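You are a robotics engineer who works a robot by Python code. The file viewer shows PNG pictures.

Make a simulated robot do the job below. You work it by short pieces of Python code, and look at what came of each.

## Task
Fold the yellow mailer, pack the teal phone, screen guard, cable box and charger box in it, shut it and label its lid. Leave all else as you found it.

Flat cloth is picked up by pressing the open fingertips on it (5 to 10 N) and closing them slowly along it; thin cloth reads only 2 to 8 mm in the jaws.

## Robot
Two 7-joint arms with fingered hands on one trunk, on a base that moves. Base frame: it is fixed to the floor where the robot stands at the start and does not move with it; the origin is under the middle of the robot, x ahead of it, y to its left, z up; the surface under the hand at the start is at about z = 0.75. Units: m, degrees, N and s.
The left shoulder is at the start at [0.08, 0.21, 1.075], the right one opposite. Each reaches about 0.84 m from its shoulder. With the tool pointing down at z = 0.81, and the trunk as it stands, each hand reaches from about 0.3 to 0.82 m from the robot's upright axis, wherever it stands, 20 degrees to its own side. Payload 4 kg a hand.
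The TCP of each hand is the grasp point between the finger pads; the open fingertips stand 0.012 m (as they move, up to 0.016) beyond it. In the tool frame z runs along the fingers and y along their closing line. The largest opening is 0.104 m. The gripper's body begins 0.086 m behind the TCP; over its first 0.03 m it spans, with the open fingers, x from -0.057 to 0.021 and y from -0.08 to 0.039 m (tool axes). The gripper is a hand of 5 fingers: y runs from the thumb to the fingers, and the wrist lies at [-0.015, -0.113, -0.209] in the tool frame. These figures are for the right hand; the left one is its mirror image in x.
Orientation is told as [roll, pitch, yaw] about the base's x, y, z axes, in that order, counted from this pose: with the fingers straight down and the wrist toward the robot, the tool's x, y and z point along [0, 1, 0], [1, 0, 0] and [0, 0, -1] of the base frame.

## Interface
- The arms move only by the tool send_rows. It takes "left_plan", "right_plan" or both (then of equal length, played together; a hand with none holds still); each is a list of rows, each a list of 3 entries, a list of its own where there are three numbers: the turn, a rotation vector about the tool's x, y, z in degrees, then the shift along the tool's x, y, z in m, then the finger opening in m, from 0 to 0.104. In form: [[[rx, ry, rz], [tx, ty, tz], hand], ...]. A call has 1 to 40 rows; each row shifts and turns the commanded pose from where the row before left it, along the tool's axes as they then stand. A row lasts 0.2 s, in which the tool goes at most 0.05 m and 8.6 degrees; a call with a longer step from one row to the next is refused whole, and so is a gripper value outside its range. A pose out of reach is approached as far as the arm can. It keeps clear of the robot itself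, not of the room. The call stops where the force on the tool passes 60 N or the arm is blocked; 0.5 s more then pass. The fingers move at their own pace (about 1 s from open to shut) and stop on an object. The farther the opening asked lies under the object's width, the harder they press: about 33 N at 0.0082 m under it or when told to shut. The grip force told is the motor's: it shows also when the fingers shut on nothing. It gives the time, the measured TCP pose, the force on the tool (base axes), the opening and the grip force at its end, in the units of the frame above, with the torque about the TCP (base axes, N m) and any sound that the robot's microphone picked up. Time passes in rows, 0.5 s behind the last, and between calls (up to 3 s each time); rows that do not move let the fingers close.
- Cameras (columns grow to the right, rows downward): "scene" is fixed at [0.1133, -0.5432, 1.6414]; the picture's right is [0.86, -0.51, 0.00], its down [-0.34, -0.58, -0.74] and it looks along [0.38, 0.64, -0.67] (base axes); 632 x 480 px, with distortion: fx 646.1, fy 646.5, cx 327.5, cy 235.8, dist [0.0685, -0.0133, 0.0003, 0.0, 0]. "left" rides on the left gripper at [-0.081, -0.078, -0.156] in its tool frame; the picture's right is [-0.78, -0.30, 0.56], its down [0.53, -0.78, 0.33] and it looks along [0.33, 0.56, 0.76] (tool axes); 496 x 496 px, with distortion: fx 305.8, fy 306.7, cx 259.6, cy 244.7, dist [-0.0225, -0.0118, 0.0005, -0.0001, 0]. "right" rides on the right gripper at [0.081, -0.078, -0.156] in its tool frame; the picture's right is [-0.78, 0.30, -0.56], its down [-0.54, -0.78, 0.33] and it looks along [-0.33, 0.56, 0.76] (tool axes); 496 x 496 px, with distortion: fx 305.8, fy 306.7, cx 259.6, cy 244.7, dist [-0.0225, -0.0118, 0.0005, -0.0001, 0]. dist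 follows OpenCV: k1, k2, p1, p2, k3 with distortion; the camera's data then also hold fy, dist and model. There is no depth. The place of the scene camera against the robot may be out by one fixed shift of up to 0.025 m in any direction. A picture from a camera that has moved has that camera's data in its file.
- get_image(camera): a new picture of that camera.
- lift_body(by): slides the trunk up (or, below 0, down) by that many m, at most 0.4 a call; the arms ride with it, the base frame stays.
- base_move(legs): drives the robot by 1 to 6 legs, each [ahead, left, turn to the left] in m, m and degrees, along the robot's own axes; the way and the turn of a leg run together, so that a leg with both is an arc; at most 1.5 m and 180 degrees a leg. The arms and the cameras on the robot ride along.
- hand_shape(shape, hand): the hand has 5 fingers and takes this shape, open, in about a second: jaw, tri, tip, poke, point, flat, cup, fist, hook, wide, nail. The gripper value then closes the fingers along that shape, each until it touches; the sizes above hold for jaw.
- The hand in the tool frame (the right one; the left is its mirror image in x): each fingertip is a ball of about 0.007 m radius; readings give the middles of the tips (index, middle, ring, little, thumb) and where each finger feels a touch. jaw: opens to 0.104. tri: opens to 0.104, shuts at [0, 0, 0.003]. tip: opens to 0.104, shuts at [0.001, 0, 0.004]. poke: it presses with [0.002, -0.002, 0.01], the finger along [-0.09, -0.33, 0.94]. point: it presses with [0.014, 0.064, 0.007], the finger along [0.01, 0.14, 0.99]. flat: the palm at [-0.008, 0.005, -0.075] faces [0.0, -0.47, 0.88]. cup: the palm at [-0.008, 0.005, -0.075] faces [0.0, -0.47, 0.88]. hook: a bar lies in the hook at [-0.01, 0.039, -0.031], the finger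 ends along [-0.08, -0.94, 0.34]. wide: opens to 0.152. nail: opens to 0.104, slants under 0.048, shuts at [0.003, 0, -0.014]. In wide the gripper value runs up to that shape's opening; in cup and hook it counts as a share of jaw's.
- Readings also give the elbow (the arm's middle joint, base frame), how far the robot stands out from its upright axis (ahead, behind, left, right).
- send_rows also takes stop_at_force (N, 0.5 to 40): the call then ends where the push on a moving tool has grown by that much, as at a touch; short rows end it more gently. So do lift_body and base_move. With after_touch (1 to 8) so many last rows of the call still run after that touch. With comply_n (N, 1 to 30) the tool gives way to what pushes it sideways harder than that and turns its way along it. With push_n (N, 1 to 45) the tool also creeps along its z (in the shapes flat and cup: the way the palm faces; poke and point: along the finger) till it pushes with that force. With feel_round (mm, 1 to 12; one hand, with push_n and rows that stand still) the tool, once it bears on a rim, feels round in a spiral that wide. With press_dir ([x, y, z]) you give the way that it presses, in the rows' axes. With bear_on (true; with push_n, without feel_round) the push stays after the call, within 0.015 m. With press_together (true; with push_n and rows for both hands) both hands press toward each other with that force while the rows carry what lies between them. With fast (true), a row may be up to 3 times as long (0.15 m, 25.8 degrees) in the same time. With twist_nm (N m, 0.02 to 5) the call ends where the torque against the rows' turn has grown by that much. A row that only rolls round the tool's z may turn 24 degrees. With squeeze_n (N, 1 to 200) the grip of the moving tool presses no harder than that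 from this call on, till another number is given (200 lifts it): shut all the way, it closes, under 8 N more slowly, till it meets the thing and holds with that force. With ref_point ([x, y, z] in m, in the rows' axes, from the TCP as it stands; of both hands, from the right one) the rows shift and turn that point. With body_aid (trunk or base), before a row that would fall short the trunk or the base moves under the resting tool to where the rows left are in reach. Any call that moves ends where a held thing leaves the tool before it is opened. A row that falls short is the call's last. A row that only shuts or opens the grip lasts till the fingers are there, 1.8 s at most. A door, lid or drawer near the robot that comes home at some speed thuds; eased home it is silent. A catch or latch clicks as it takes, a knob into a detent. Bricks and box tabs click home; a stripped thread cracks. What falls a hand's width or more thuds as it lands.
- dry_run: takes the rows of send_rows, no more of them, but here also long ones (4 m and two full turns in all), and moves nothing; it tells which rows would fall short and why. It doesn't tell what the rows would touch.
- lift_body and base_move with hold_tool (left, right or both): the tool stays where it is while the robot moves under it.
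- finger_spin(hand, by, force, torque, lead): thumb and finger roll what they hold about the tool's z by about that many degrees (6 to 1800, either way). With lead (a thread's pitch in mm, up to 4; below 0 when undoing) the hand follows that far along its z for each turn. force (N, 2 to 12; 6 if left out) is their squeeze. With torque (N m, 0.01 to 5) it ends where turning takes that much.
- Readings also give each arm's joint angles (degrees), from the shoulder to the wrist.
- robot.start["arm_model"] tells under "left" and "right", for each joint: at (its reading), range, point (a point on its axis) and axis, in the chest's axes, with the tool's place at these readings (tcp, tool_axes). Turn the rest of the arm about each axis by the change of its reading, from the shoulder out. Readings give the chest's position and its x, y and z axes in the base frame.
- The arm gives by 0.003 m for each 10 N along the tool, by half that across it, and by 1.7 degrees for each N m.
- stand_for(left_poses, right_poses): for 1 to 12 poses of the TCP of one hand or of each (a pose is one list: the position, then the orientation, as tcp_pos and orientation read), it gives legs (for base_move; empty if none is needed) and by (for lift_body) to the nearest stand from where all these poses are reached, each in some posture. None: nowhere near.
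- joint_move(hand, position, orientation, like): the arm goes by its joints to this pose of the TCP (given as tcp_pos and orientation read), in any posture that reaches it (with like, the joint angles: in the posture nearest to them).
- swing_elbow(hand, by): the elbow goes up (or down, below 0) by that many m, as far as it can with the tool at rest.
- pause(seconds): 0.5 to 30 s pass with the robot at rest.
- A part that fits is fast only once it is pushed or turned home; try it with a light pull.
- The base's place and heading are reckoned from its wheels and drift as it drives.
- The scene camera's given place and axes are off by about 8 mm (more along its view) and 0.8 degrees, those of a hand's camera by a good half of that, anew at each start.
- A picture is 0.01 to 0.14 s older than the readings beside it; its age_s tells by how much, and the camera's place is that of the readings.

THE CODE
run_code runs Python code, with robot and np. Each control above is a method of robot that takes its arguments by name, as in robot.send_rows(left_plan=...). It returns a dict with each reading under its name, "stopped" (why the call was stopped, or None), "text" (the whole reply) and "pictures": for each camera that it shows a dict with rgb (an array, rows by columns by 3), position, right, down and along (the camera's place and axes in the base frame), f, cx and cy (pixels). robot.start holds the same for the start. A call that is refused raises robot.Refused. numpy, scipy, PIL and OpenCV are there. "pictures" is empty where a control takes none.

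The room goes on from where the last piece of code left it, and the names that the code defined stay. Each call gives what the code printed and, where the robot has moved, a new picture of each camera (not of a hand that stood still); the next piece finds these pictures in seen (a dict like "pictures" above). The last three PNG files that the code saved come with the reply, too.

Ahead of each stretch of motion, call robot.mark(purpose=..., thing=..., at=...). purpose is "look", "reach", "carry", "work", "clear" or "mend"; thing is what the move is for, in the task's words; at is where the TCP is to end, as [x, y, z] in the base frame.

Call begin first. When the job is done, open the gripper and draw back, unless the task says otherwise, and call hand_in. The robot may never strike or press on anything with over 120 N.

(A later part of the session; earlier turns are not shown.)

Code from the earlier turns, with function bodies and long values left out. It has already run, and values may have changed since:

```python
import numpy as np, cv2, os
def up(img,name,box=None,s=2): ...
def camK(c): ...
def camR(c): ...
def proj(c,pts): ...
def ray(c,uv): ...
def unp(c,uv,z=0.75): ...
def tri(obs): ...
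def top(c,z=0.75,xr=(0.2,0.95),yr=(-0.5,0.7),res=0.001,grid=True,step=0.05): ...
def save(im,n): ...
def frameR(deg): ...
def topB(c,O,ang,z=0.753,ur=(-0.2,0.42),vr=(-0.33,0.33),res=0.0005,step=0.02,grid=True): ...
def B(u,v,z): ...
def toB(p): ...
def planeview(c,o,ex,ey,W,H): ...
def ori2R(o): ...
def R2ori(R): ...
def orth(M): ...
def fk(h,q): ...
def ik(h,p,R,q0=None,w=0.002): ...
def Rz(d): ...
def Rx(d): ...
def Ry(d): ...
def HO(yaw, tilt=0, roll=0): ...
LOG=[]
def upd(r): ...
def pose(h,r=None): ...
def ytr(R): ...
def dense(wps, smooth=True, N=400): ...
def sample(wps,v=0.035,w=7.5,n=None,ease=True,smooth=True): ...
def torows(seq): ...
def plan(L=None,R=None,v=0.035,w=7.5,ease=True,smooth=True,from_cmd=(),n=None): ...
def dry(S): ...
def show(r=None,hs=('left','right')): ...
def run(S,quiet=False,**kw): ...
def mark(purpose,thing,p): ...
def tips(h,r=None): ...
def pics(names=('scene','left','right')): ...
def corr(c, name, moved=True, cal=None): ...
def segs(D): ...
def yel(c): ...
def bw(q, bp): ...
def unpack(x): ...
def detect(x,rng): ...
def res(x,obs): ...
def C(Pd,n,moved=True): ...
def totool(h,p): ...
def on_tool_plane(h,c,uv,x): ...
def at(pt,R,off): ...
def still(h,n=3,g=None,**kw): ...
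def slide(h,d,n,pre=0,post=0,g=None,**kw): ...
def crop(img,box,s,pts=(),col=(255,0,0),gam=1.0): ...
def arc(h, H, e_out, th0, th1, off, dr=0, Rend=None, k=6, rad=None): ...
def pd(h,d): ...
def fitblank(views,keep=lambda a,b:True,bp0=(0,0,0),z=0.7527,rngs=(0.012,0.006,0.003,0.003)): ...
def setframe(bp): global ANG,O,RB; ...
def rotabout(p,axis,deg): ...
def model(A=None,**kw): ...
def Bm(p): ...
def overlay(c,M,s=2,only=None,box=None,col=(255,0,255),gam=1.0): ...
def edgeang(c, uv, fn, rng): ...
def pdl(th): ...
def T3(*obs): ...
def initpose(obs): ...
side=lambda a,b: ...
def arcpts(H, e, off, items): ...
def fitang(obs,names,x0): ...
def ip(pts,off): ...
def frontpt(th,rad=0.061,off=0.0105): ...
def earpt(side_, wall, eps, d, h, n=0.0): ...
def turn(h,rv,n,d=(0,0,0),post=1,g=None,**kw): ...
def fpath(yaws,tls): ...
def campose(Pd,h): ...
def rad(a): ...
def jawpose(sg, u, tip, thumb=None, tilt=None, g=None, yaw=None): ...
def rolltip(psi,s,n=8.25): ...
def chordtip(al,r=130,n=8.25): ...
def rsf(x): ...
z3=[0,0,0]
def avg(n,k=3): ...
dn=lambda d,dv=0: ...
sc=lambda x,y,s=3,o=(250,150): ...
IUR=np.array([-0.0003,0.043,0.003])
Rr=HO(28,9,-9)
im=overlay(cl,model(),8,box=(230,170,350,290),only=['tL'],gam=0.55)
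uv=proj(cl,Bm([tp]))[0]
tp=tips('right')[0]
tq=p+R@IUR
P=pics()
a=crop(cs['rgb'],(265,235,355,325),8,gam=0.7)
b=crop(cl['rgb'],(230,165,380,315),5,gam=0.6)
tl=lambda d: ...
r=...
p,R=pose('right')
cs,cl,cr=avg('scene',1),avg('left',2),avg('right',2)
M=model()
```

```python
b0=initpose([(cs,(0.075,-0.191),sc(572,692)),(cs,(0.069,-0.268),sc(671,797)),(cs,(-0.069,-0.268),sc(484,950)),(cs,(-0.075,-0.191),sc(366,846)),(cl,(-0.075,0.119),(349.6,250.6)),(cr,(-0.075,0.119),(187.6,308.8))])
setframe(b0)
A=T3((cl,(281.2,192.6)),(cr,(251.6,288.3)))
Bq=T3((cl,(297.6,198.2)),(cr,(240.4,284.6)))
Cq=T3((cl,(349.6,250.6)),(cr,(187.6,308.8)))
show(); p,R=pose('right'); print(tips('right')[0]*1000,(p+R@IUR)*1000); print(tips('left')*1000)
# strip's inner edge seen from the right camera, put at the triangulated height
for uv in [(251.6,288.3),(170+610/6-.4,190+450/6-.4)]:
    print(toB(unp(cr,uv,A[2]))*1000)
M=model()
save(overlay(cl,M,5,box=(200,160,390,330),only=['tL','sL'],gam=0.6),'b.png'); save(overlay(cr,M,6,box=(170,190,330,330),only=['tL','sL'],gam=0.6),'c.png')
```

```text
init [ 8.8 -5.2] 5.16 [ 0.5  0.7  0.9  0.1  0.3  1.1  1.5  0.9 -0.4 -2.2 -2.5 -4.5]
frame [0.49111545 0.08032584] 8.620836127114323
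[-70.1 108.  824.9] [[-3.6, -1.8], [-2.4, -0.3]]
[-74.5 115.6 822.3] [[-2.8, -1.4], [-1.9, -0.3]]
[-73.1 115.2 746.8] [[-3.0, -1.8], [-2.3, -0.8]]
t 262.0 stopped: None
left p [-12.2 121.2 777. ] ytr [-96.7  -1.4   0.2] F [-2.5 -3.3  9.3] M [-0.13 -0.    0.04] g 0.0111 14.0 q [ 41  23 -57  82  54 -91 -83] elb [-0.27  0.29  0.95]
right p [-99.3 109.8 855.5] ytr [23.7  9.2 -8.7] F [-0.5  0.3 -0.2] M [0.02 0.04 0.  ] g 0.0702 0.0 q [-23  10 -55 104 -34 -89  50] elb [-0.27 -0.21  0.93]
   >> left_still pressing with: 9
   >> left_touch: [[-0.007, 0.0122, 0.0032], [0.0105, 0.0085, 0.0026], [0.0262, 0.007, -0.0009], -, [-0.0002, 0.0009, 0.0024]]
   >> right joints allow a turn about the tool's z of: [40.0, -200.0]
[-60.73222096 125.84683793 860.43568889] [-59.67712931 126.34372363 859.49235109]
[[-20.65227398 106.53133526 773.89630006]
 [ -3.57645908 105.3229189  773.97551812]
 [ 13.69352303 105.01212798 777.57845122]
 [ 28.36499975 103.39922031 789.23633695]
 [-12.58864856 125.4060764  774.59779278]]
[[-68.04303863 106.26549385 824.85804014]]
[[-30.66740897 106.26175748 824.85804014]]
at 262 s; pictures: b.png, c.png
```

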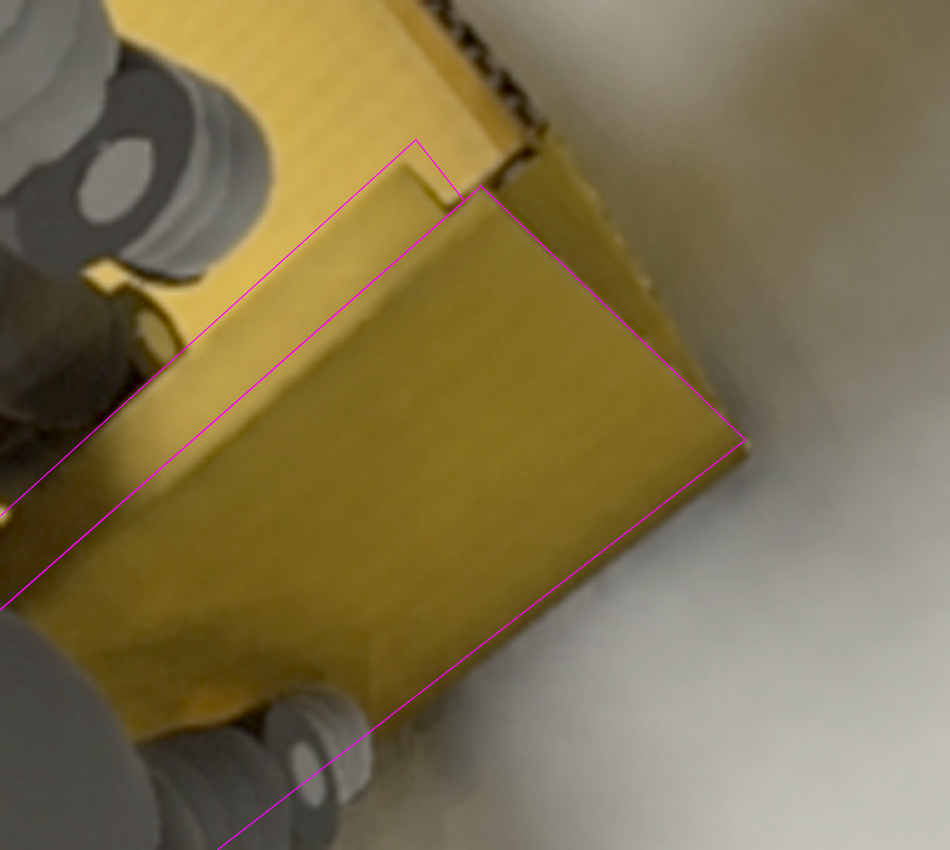

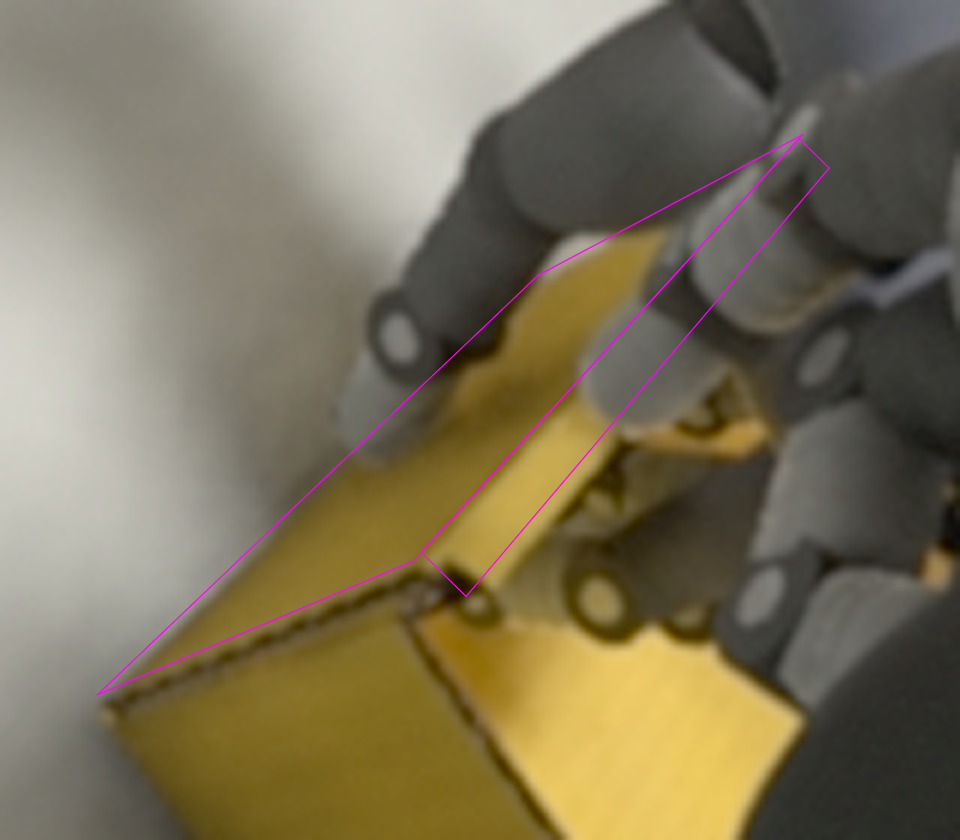

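```python
p,R=pose('right'); Rr=R.copy()
mark('work','yellow mailer',at((-0.058,0.110,0.832),Rr,IUR))
S=plan(R=ip([(-58,113,850,Rr),(-58,110.3,842,Rr)],IUR),v=0.012,ease=False)
r=run(S); p,R=pose('right'); tq=p+R@IUR; print(tq*1000)
r=slide('right',(0,0.110-tq[1],-0.011),5,stop_at_force=3.5); p,R=pose('right'); print(tips('right')[0]*1000,(p+R@IUR)*1000)
tq=p+R@IUR
if 0.1075<tq[1]<0.1125:
    r=still('right',7,push_n=18,bear_on=True,press_dir=pd('right',(0,0,-1))); print(tips('right')[0]*1000)
show()
P=pics(); cs,cl,cr=C(P,'scene'),C(P,'left'),C(P,'right')
a=crop(cs['rgb'],(265,235,355,325),8,gam=0.7); b=crop(cl['rgb'],(230,165,380,315),5,gam=0.6)
save(a,'a.png'); save(b,'b.png'); save(crop(cr['rgb'],(200,190,340,320),6,gam=0.6),'c.png')
```

```text
t 263.1 stopped: None
right p [-98.3  92.1 837.7] ytr [23.7  9.2 -8.7] F [-1.2 -0.7 -0.9] M [ 0.01 -0.    0.02] g 0.0702 0.0 q [-18   2 -54 105 -38 -82  47] elb [-0.31 -0.23  0.93]
   >> left_still pressing with: 9
   >> left_touch: [[-0.007, 0.0119, 0.0035], [0.0099, 0.009, 0.0034], [0.0255, 0.0077, -0.0008], -, [-0.0007, 0.0008, 0.002]]
   >> right joints allow a turn about the tool's z of: [50.0, -200.0]
[-58.72597367 108.6006883  841.69235109]
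t 264.7 stopped: stopped in row 5 (right hand): the force on the tool changed by as much as was asked; the commanded pose now lies on the row's line, as far along as the tool got
right p [-97.2  94.7 832. ] ytr [23.6  9.3 -8.7] F [ 0.8 -1.   1. ] M [ 0.04 -0.06 -0.05] g 0.0701 0.0 q [-18   2 -54 103 -39 -80  48] elb [-0.31 -0.23  0.93]
   >> left_still pressing with: 9
   >> left_touch: [[-0.0063, 0.0111, 0.002], [0.0096, 0.009, 0.0028], [0.0266, 0.0071, -0.0013], -, [-0.0002, 0.0014, 0.0016]]
   >> right_touch: [[0.0032, 0.0453, 0.0102], -, -, -, -]
   >> right joints allow a turn about the tool's z of: [50.0, -190.0]
   >> stopped in row 5 (right hand): the force on the tool changed by as much as was asked; the commanded pose now lies on the row's line, as far along as the tool got
[-58.64926657 110.6964686  837.00854519] [-57.59180196 111.19216995 836.06724356]
t 266.6 stopped: None
right p [-97.1  96.8 827.8] ytr [23.8 11.2 -8.4] F [-4.4 -1.9 17.5] M [ 0.35 -0.72 -0.03] g 0.0701 0.0 q [-18   1 -54 102 -41 -78  49] elb [-0.31 -0.23  0.93]
   >> left_mean force: [-0.01, -1.27, 8.11]
   >> left_still pressing with: 9
   >> left_touch: [[-0.0065, 0.0106, 0.0038], [0.01, 0.009, 0.0043], [0.0262, 0.0066, -0.0007], -, [-0.0002, -0.0005, 0.0022]]
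   >> right_mean force: [-3.88, -2.45, 14.05]
   >> right_still pressing with: 18
   >> right_touch: [[0.003, 0.0455, 0.0105], -, -, -, -]
   >> right joints allow a turn about the tool's z of: [50.0, -190.0]
[-57.81004224 113.43917828 833.25001846]
t 266.6 stopped: None
left p [-10.8 123.5 776.5] ytr [-96.6  -1.8   0.3] F [-0.4 -1.7  8.3] M [-0.04  0.05  0.02] g 0.0088 13.9 q [ 41  23 -57  82  54 -91 -83] elb [-0.27  0.29  0.95]
right p [-97.1  96.8 827.8] ytr [23.8 11.2 -8.4] F [-4.4 -1.9 17.5] M [ 0.35 -0.72 -0.03] g 0.0701 0.0 q [-18   1 -54 102 -41 -78  49] elb [-0.31 -0.23  0.93]
   >> left_mean force: [-0.01, -1.27, 8.11]
   >> left_still pressing with: 9
   >> left_touch: [[-0.0065, 0.0106, 0.0038], [0.01, 0.009, 0.0043], [0.0262, 0.0066, -0.0007], -, [-0.0002, -0.0005, 0.0022]]
   >> right_mean force: [-3.88, -2.45, 14.05]
   >> right_still pressing with: 18
   >> right_touch: [[0.003, 0.0455, 0.0105], -, -, -, -]
   >> right joints allow a turn about the tool's z of: [50.0, -190.0]
at 267 s; pictures: scene, right, a.png, b.png, c.png
```

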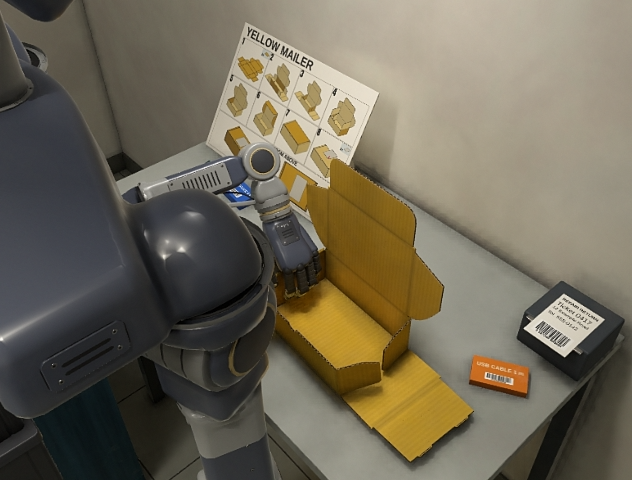

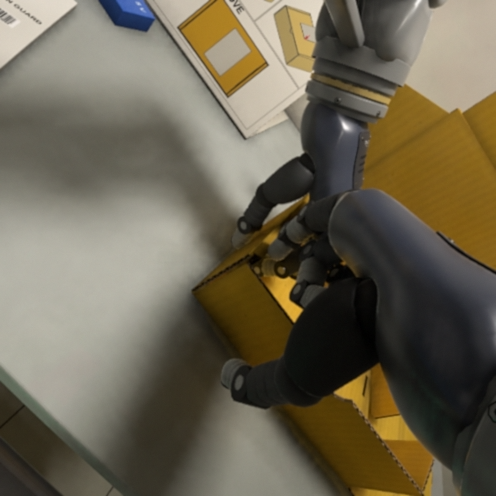

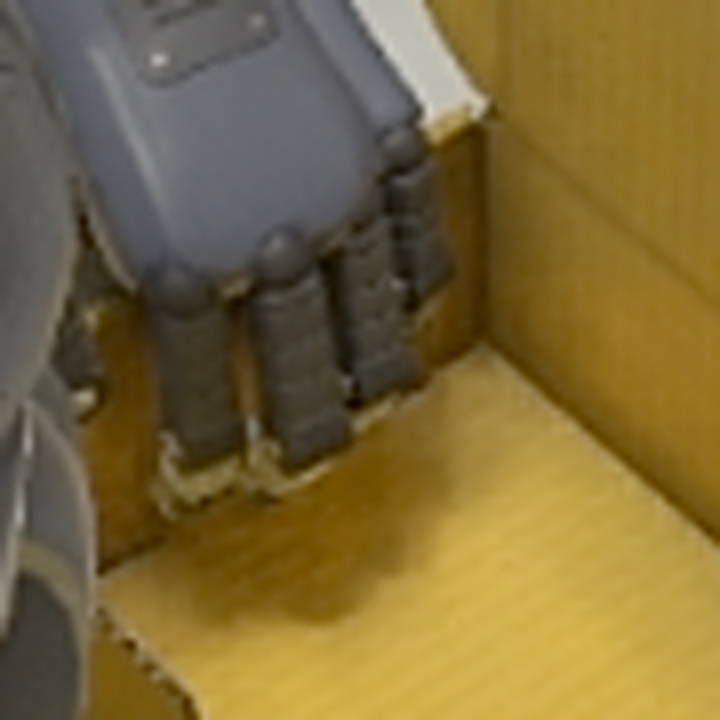

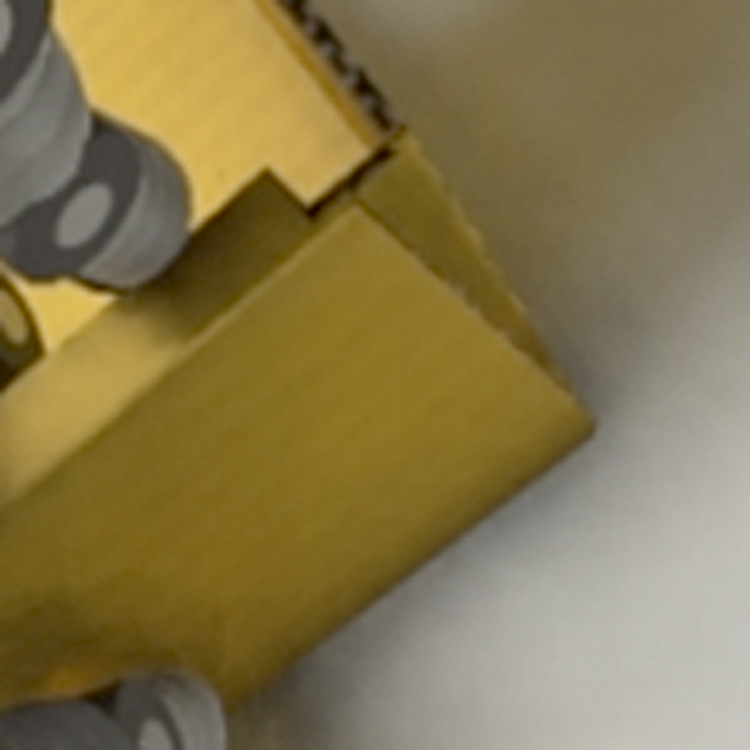

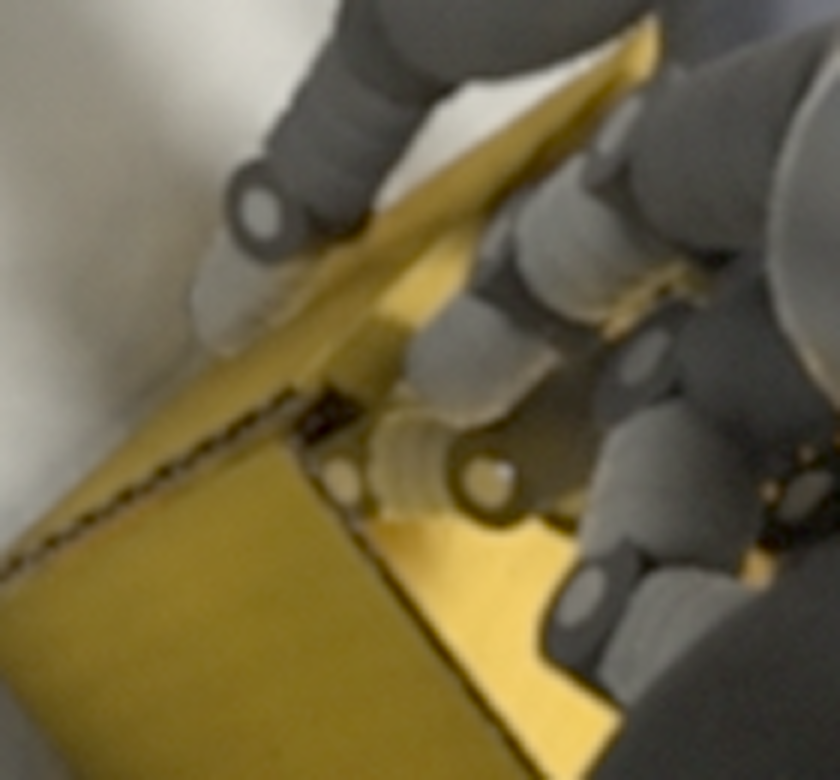

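```python
cs,cl,cr=avg('scene',2),avg('left',2),avg('right',2)
p,R=pose('right'); tp=p+R@IUR
def dot(im,c,pt,box,s,col=(255,0,0),rad=None):
    uv=proj(c,Bm([pt]))[0]; q=(int((uv[0]+.5-box[0])*s),int((uv[1]+.5-box[1])*s)); cv2.circle(im,q,4,col,-1)
    if rad:
        dd=np.linalg.norm(np.array(c['position'])-Bm([pt])[0]); cv2.circle(im,q,int(rad/dd*c['f']*s),col,1)
bx=(210,160,370,320); im=overlay(cl,model(),6,box=bx,only=['tL','sL'],gam=0.6); dot(im,cl,tp,bx,6,rad=0.007); save(im,'b.png')
bx=(180,180,330,320); im=overlay(cr,model(),6,box=bx,only=['tL','sL'],gam=0.6); dot(im,cr,tp,bx,6,rad=0.007); save(im,'c.png')
save(overlay(cs,model(),3,box=(250,150,500,480)),'a.png'); print(tp*1000)
```

```text
[-57.68298226 113.38705859 833.28377199]
at 267 s; pictures: b.png, c.png, a.png
```

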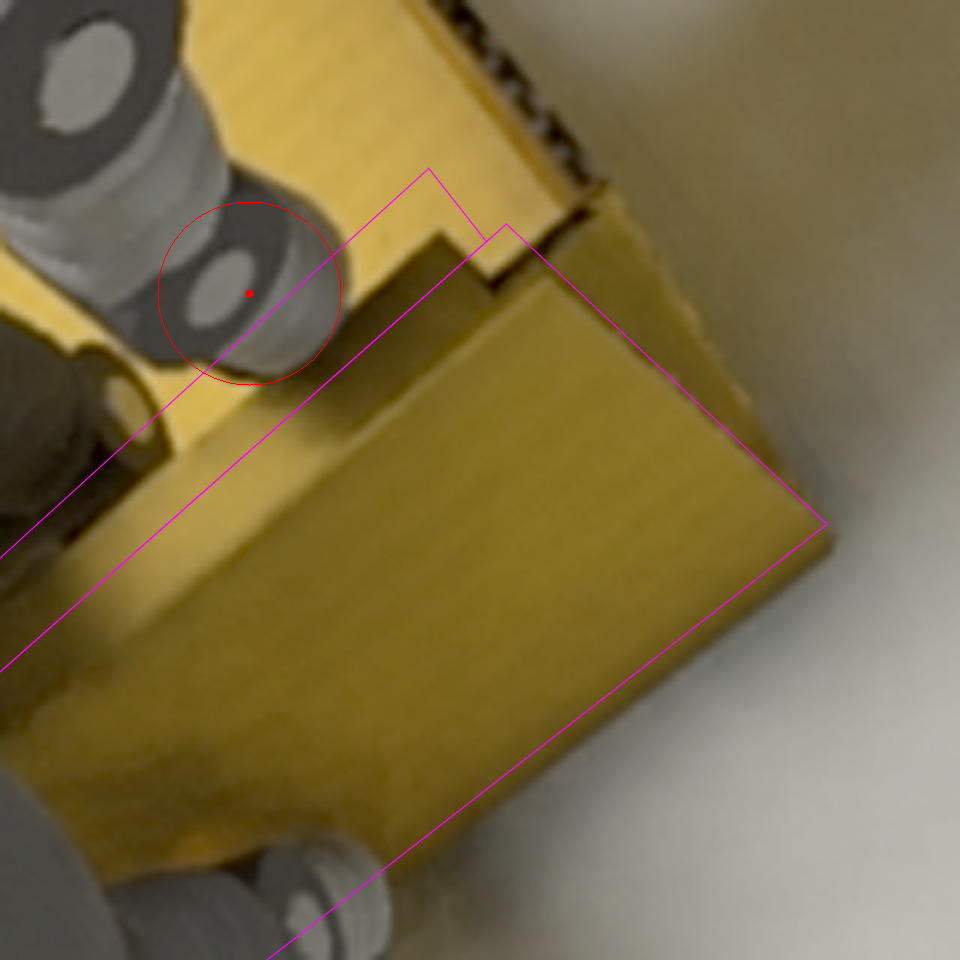

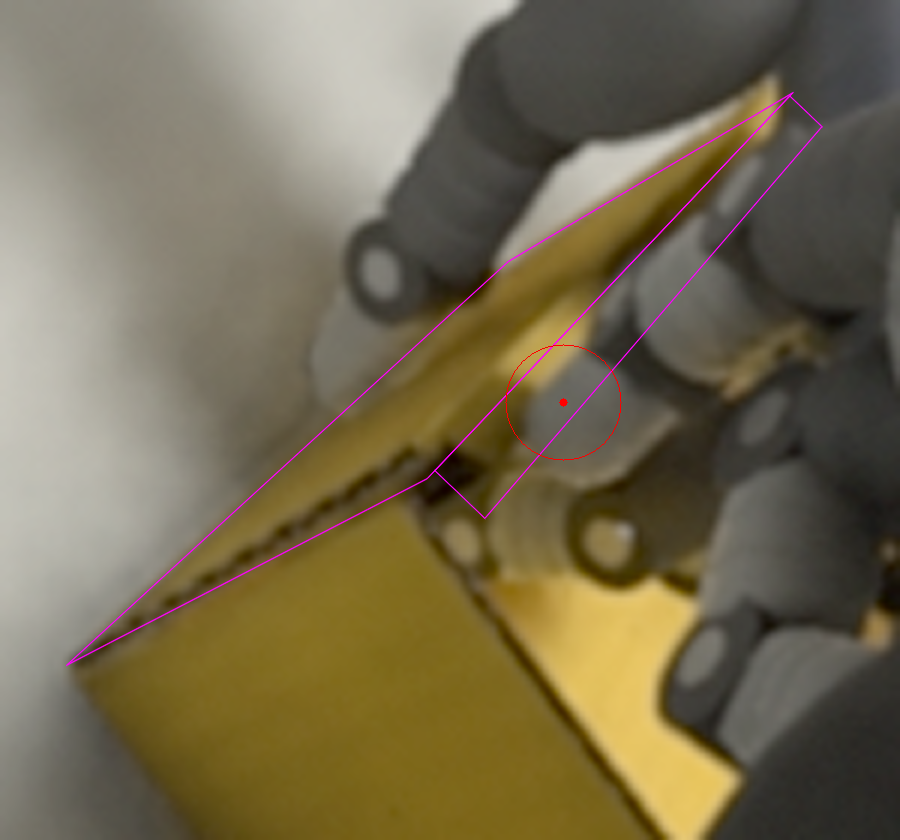

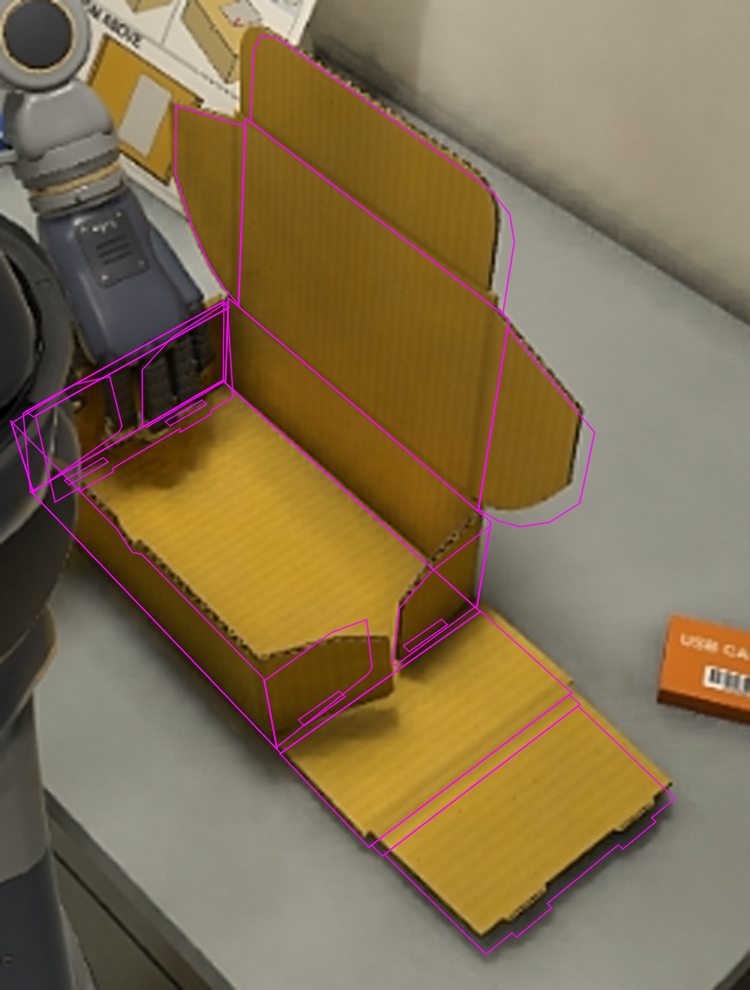

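```python
mark('work','yellow mailer',(-0.097,0.094,0.829))
r=slide('right',(0,-0.002,0),2,post=4,push_n=3,press=(0,0,-1)); p,R=pose('right'); print((p+R@IUR)*1000)
r=still('left',2,g=0.018); print(r['left_fingertips'])
show(); p,R=pose('right'); print((p+R@IUR)*1000)
cs,cl,cr=avg('scene',2),avg('left',2),avg('right',2)
tp=p+R@IUR
bx=(210,160,370,320); im=overlay(cl,model(),6,box=bx,only=['tL','sL'],gam=0.6); dot(im,cl,tp,bx,6,rad=0.007); save(im,'b.png')
bx=(180,180,330,320); im=overlay(cr,model(),6,box=bx,only=['tL','sL'],gam=0.6); dot(im,cr,tp,bx,6,rad=0.007); save(im,'c.png')
save(crop(cs['rgb'],(265,235,355,325),9,gam=0.7),'a.png')
```

```text
t 268.3 stopped: None
right p [-95.3  93.4 829.2] ytr [23.8  9.5 -8.6] F [-0.1  2.1  3.4] M [ 0.07 -0.14  0.04] g 0.0703 0.1 q [-18   2 -53 103 -39 -79  48] elb [-0.31 -0.23  0.92]
   >> left_mean force: [-0.28, -3.38, 8.59]
   >> left_still pressing with: 9
   >> left_touch: [[-0.0073, 0.0111, 0.0033], [0.0098, 0.009, 0.0037], [0.0262, 0.0066, -0.0009], -, [-0.0005, -0.0001, 0.0021]]
   >> right_mean force: [-0.36, 0.4, 4.63]
   >> right_touch: [[0.0041, 0.0449, 0.0103], -, -, -, -]
   >> right joints allow a turn about the tool's z of: [50.0, -190.0]
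[-55.73826463 110.02582544 833.41570387]
t 269.8 stopped: None
left p [-11.5 123.6 772. ] ytr [-96.7  -1.9   0. ] F [-0.1 -1.4  0. ] M [0.03 0.06 0.02] g 0.0181 0.0 q [ 41  22 -57  82  54 -91 -84] elb [-0.28  0.29  0.94]
   >> left_mean force: [0.18, -1.83, 2.87]
   >> left_touch: [-, -, [0.0252, 0.0092, -0.0014], -, -]
   >> right_mean force: [-0.4, 1.37, 2.76]
   >> right_touch: [[0.0029, 0.0454, 0.011], -, -, -, -]
   >> left joints allow a turn about the tool's z of: [130.0, -80.0]
[[-0.0068, 0.0194, 0.0024], [0.0106, 0.0194, 0.004], [0.0263, 0.0154, -0.0014], [0.0422, 0.0165, -0.013], [-0.0004, -0.0094, 0.0026]]
t 269.8 stopped: None
left p [-11.5 123.6 772. ] ytr [-96.7  -1.9   0. ] F [-0.1 -1.4  0. ] M [0.03 0.06 0.02] g 0.0181 0.0 q [ 41  22 -57  82  54 -91 -84] elb [-0.28  0.29  0.94]
right p [-95.7  94.6 829.1] ytr [23.9  9.5 -8.7] F [-0.7  0.2  3.4] M [ 0.04 -0.13  0.07] g 0.0703 0.0 q [-18   2 -53 103 -39 -80  47] elb [-0.31 -0.23  0.92]
   >> left_mean force: [0.18, -1.83, 2.87]
   >> left_touch: [-, -, [0.0252, 0.0092, -0.0014], -, -]
   >> right_mean force: [-0.4, 1.37, 2.76]
   >> right_touch: [[0.0029, 0.0454, 0.011], -, -, -, -]
   >> left joints allow a turn about the tool's z of: [130.0, -80.0]
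[-56.19378982 111.26759129 833.3169911 ]
at 270 s; pictures: scene, left, b.png, c.png, a.png
```

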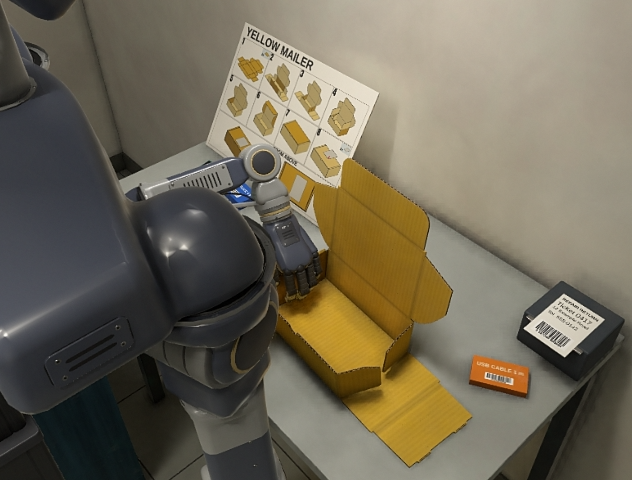

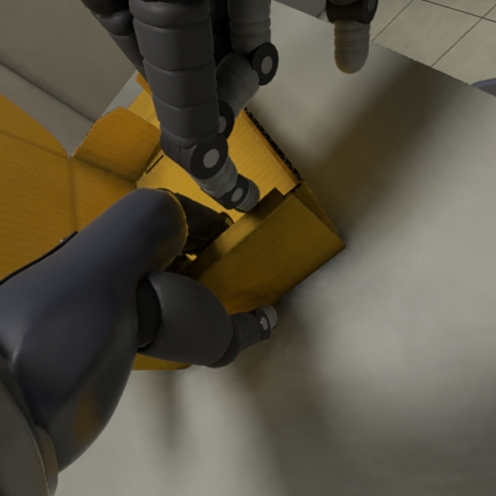

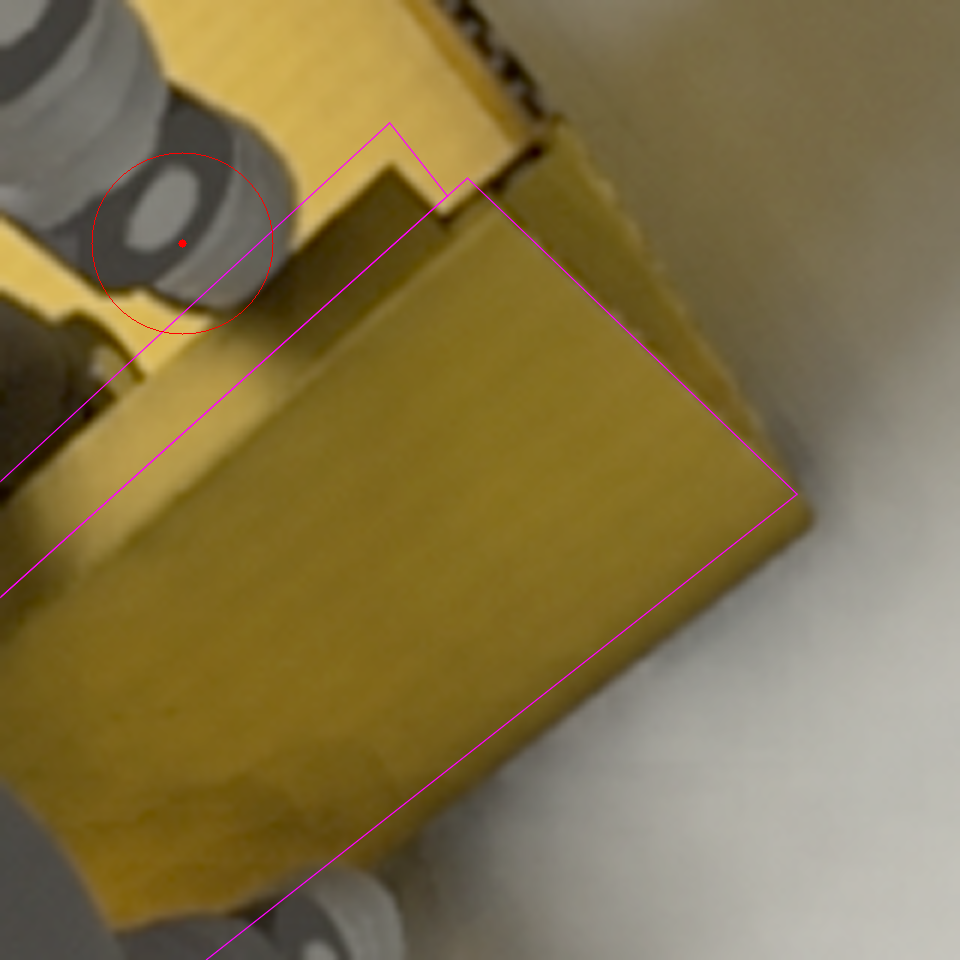

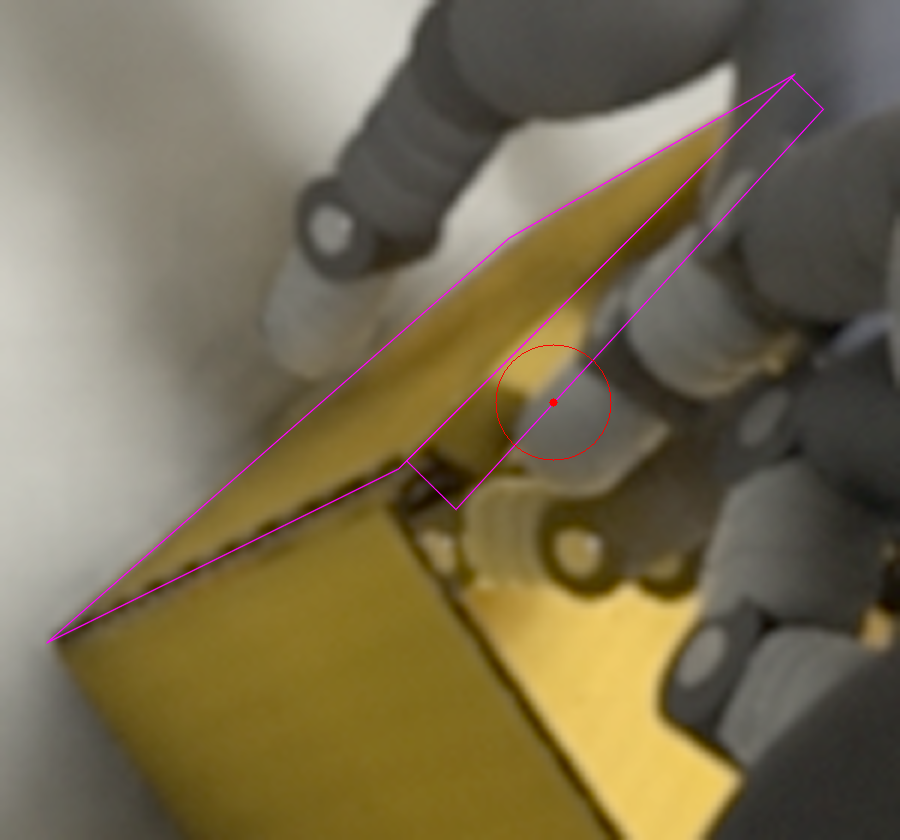

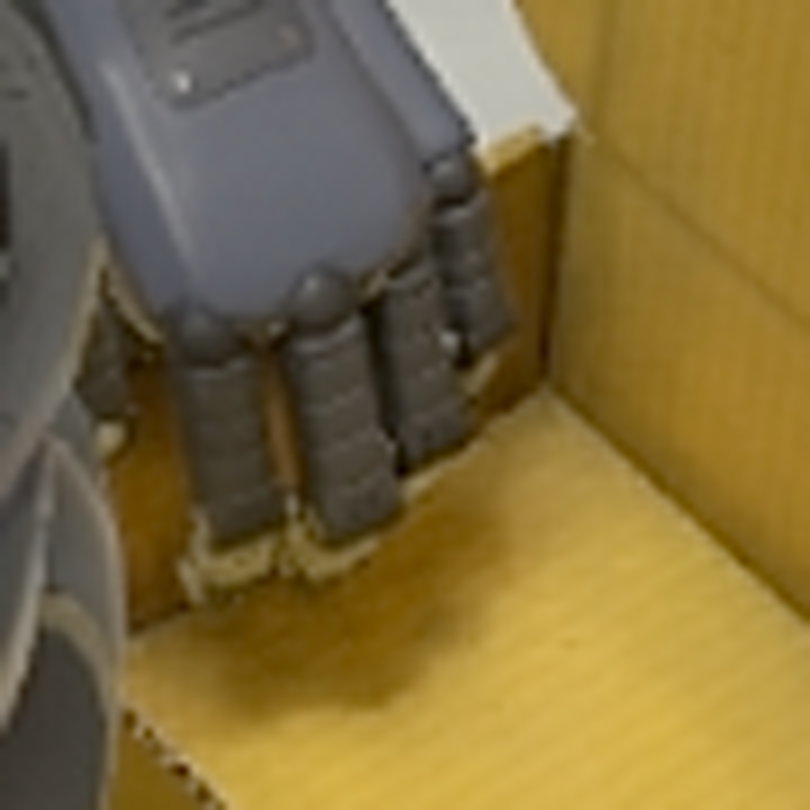

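```python
r=still('right',8,push_n=20,bear_on=True,press_dir=pd('right',(-0.1,-0.2,-1)))
show(); p,R=pose('right'); print((p+R@IUR)*1000)
cs,cl,cr=avg('scene',2),avg('left',2),avg('right',2)
tp=p+R@IUR
bx=(210,160,370,320); im=overlay(cl,model(),6,box=bx,only=['tL','sL'],gam=0.6); dot(im,cl,tp,bx,6,rad=0.007); save(im,'b.png')
bx=(180,180,330,320); im=overlay(cr,model(),6,box=bx,only=['tL','sL'],gam=0.6); dot(im,cr,tp,bx,6,rad=0.007); save(im,'c.png')
save(crop(cs['rgb'],(265,235,355,325),9,gam=0.7),'a.png')
```

```text
t 272.0 stopped: None
right p [-96.5  91.5 827.7] ytr [23.8 11.7 -8. ] F [-4.4  0.7 21.5] M [ 0.47 -0.93  0.15] g 0.0705 0.0 q [-18  -1 -53 103 -43 -75  48] elb [-0.33 -0.23  0.92]
   >> left_mean force: [1.4, -4.37, -1.3]
   >> left_touch: [[-0.0066, 0.0111, 0.0035], [0.0085, 0.0094, 0.003], -, -, -]
   >> right_mean force: [-4.25, 0.56, 16.76]
   >> right_still pressing with: 20
   >> right_touch: [[0.0039, 0.0474, 0.0105], -, -, -, -]
   >> right joints allow a turn about the tool's z of: [50.0, -190.0]
t 272.0 stopped: None
left p [-10.8 121.7 772.2] ytr [-96.7  -1.9   0. ] F [ 0.7 -6.5 -2.8] M [ 0.   -0.04  0.07] g 0.0131 0.0 q [ 41  22 -57  82  54 -90 -84] elb [-0.27  0.29  0.94]
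right p [-96.5  91.5 827.7] ytr [23.8 11.7 -8. ] F [-4.4  0.7 21.5] M [ 0.47 -0.93  0.15] g 0.0705 0.0 q [-18  -1 -53 103 -43 -75  48] elb [-0.33 -0.23  0.92]
   >> left_mean force: [1.4, -4.37, -1.3]
   >> left_touch: [[-0.0066, 0.0111, 0.0035], [0.0085, 0.0094, 0.003], -, -, -]
   >> right_mean force: [-4.25, 0.56, 16.76]
   >> right_still pressing with: 20
   >> right_touch: [[0.0039, 0.0474, 0.0105], -, -, -, -]
   >> right joints allow a turn about the tool's z of: [50.0, -190.0]
[-57.13083345 108.03511421 833.5516589 ]
at 272 s; pictures: scene, right, left, b.png, c.png, a.png
```

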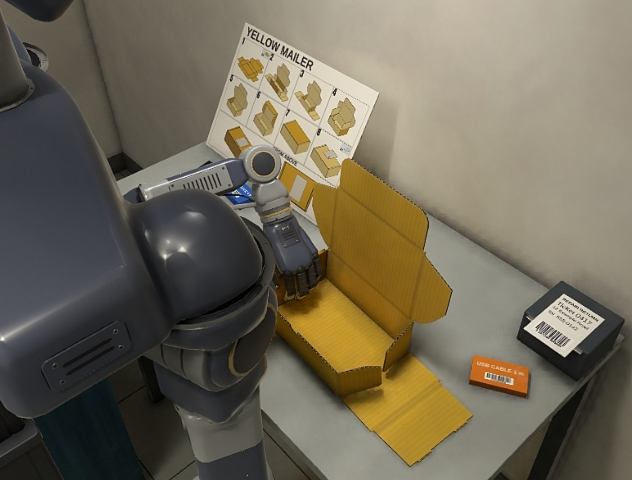

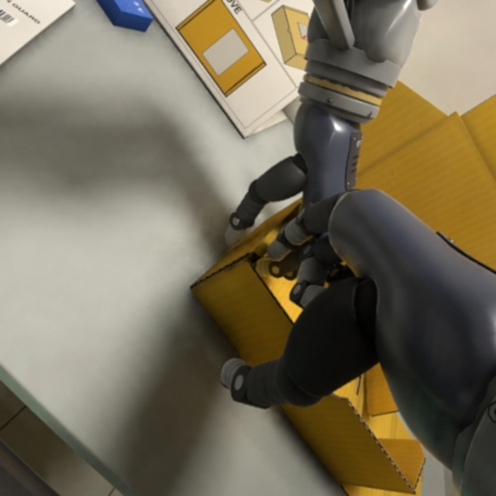

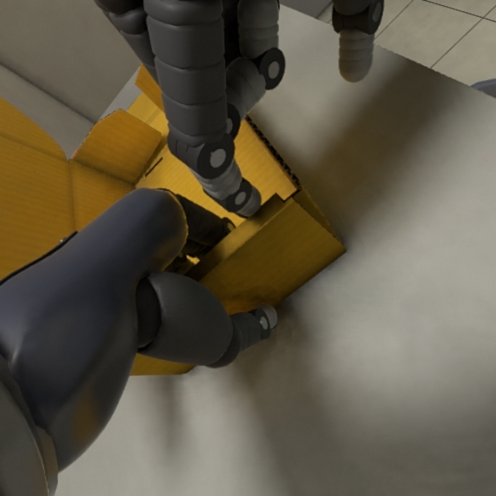

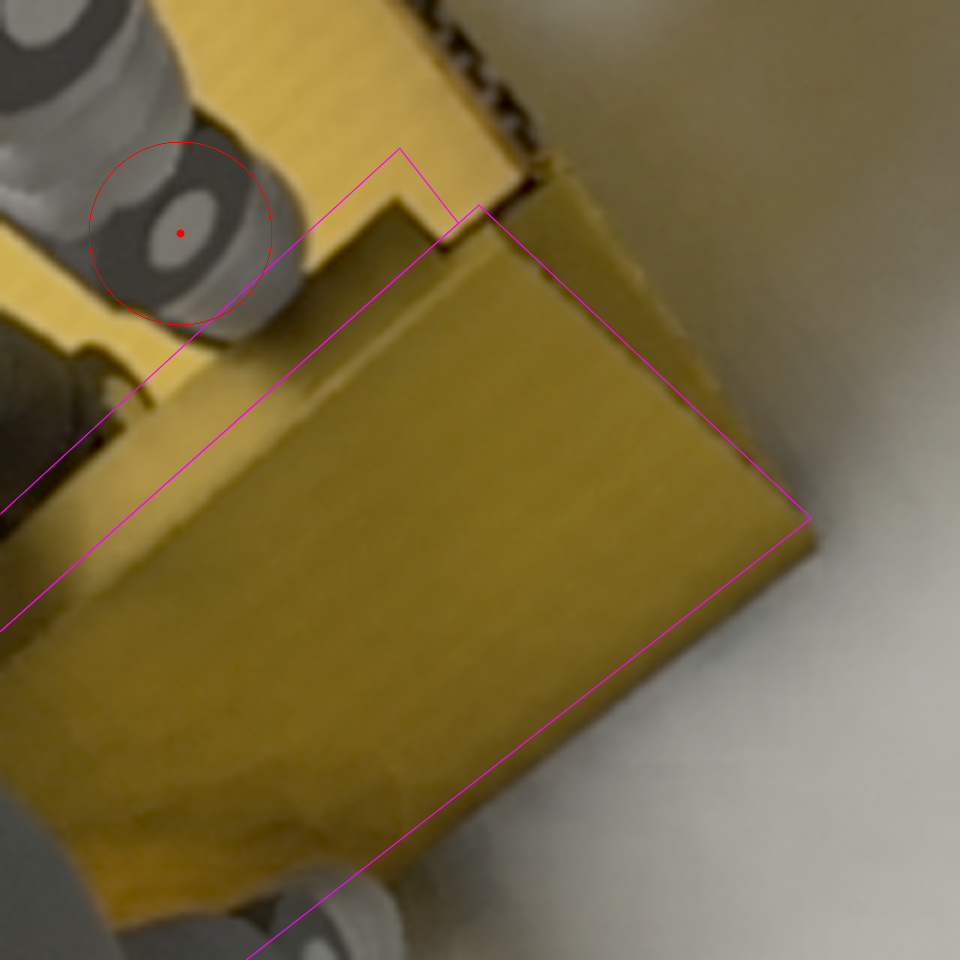

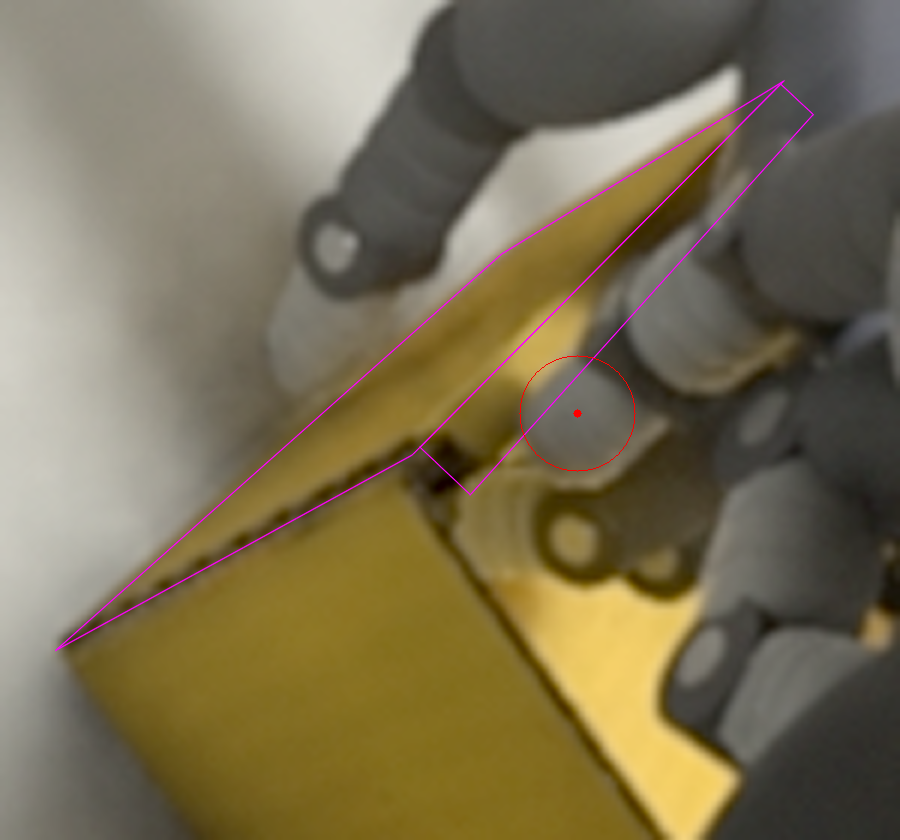

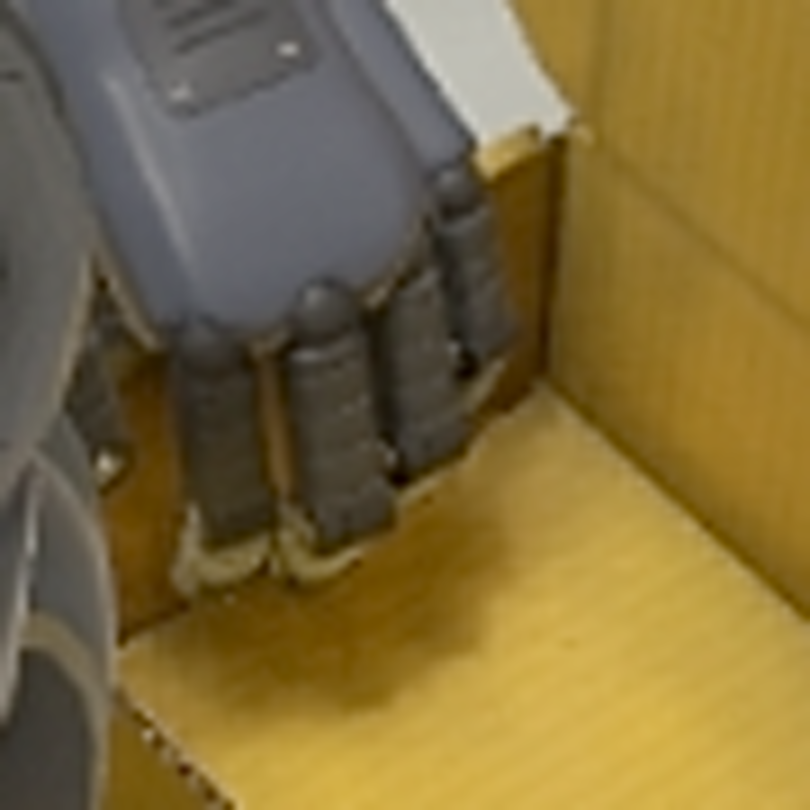

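```python
r=still('right',7,push_n=1.5,press_dir=pd('right',(-0.1,-0.2,-1)))
r=still('left',2,g=0.034); print(r['left_fingertips'])
show(); p,R=pose('right'); print((p+R@IUR)*1000); print(tips('left')*1000)
cs,cl,cr=avg('scene',3),avg('left',2),avg('right',2)
tp=p+R@IUR
bx=(210,160,370,320); im=overlay(cl,model(),6,box=bx,only=['tL','sL'],gam=0.6); dot(im,cl,tp,bx,6,rad=0.007); save(im,'b.png')
bx=(180,180,330,320); im=overlay(cr,model(),6,box=bx,only=['tL','sL'],gam=0.6); dot(im,cr,tp,bx,6,rad=0.007); save(im,'c.png')
save(crop(cs['rgb'],(265,235,355,325),9,gam=0.7),'a.png')
```

```text
t 273.9 stopped: None
right p [-95.3  93.6 828. ] ytr [23.5  8.8 -8.5] F [ 0.2 -0.3  0.5] M [-0.01 -0.07 -0.01] g 0.0702 0.1 q [-18   2 -53 103 -39 -80  48] elb [-0.31 -0.23  0.92]
   >> left_mean force: [-0.2, -2.09, -0.99]
   >> left_touch: [[-0.0079, 0.0071, 0.003], -, -, -, [0.0015, -0.0041, 0.0017]]
   >> right_mean force: [-0.2, 0.95, 4.5]
   >> right joints allow a turn about the tool's z of: [50.0, -190.0]
t 275.1 stopped: None
left p [ -9.4 124.4 772.2] ytr [-96.7  -1.9   0. ] F [-0.1 -0.8 -0.6] M [-0.04  0.02  0.01] g 0.0354 0.1 q [ 41  22 -57  82  54 -91 -84] elb [-0.27  0.29  0.94]
   >> left_mean force: [0.39, -0.53, 0.12]
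   >> left_touch: [[-0.0061, 0.0194, 0.0056], -, -, -, -]
   >> right_mean force: [-0.17, -0.28, 0.0]
   >> left joints allow a turn about the tool's z of: [130.0, -80.0]
[[-0.0057, 0.0247, 0.0036], [0.01, 0.024, 0.0032], [0.0272, 0.0237, 0.0001], [0.0424, 0.0267, -0.0122], [0.0003, -0.0247, 0.0026]]
t 275.1 stopped: None
left p [ -9.4 124.4 772.2] ytr [-96.7  -1.9   0. ] F [-0.1 -0.8 -0.6] M [-0.04  0.02  0.01] g 0.0354 0.1 q [ 41  22 -57  82  54 -91 -84] elb [-0.27  0.29  0.94]
right p [-95.4  93.5 827.9] ytr [23.5  8.8 -8.5] F [-1.4  0.2 -0.7] M [ 0.    0.   -0.02] g 0.0704 0.0 q [-18   2 -53 103 -39 -80  48] elb [-0.31 -0.23  0.92]
   >> left_mean force: [0.39, -0.53, 0.12]
   >> left_touch: [[-0.0061, 0.0194, 0.0056], -, -, -, -]
   >> right_mean force: [-0.17, -0.28, 0.0]
   >> left joints allow a turn about the tool's z of: [130.0, -80.0]
[-55.69325045 109.95636748 831.59009116]
[[-17.91267461 100.65383298 767.78304632]
 [ -2.24023736  99.49806864 768.20603503]
 [ 14.86462853  97.68081977 771.31427725]
 [ 29.56154717  92.51918207 783.50804937]
 [ -6.1795883  148.9522724  770.42036234]]
at 275 s; pictures: scene, left, b.png, c.png, a.png
```

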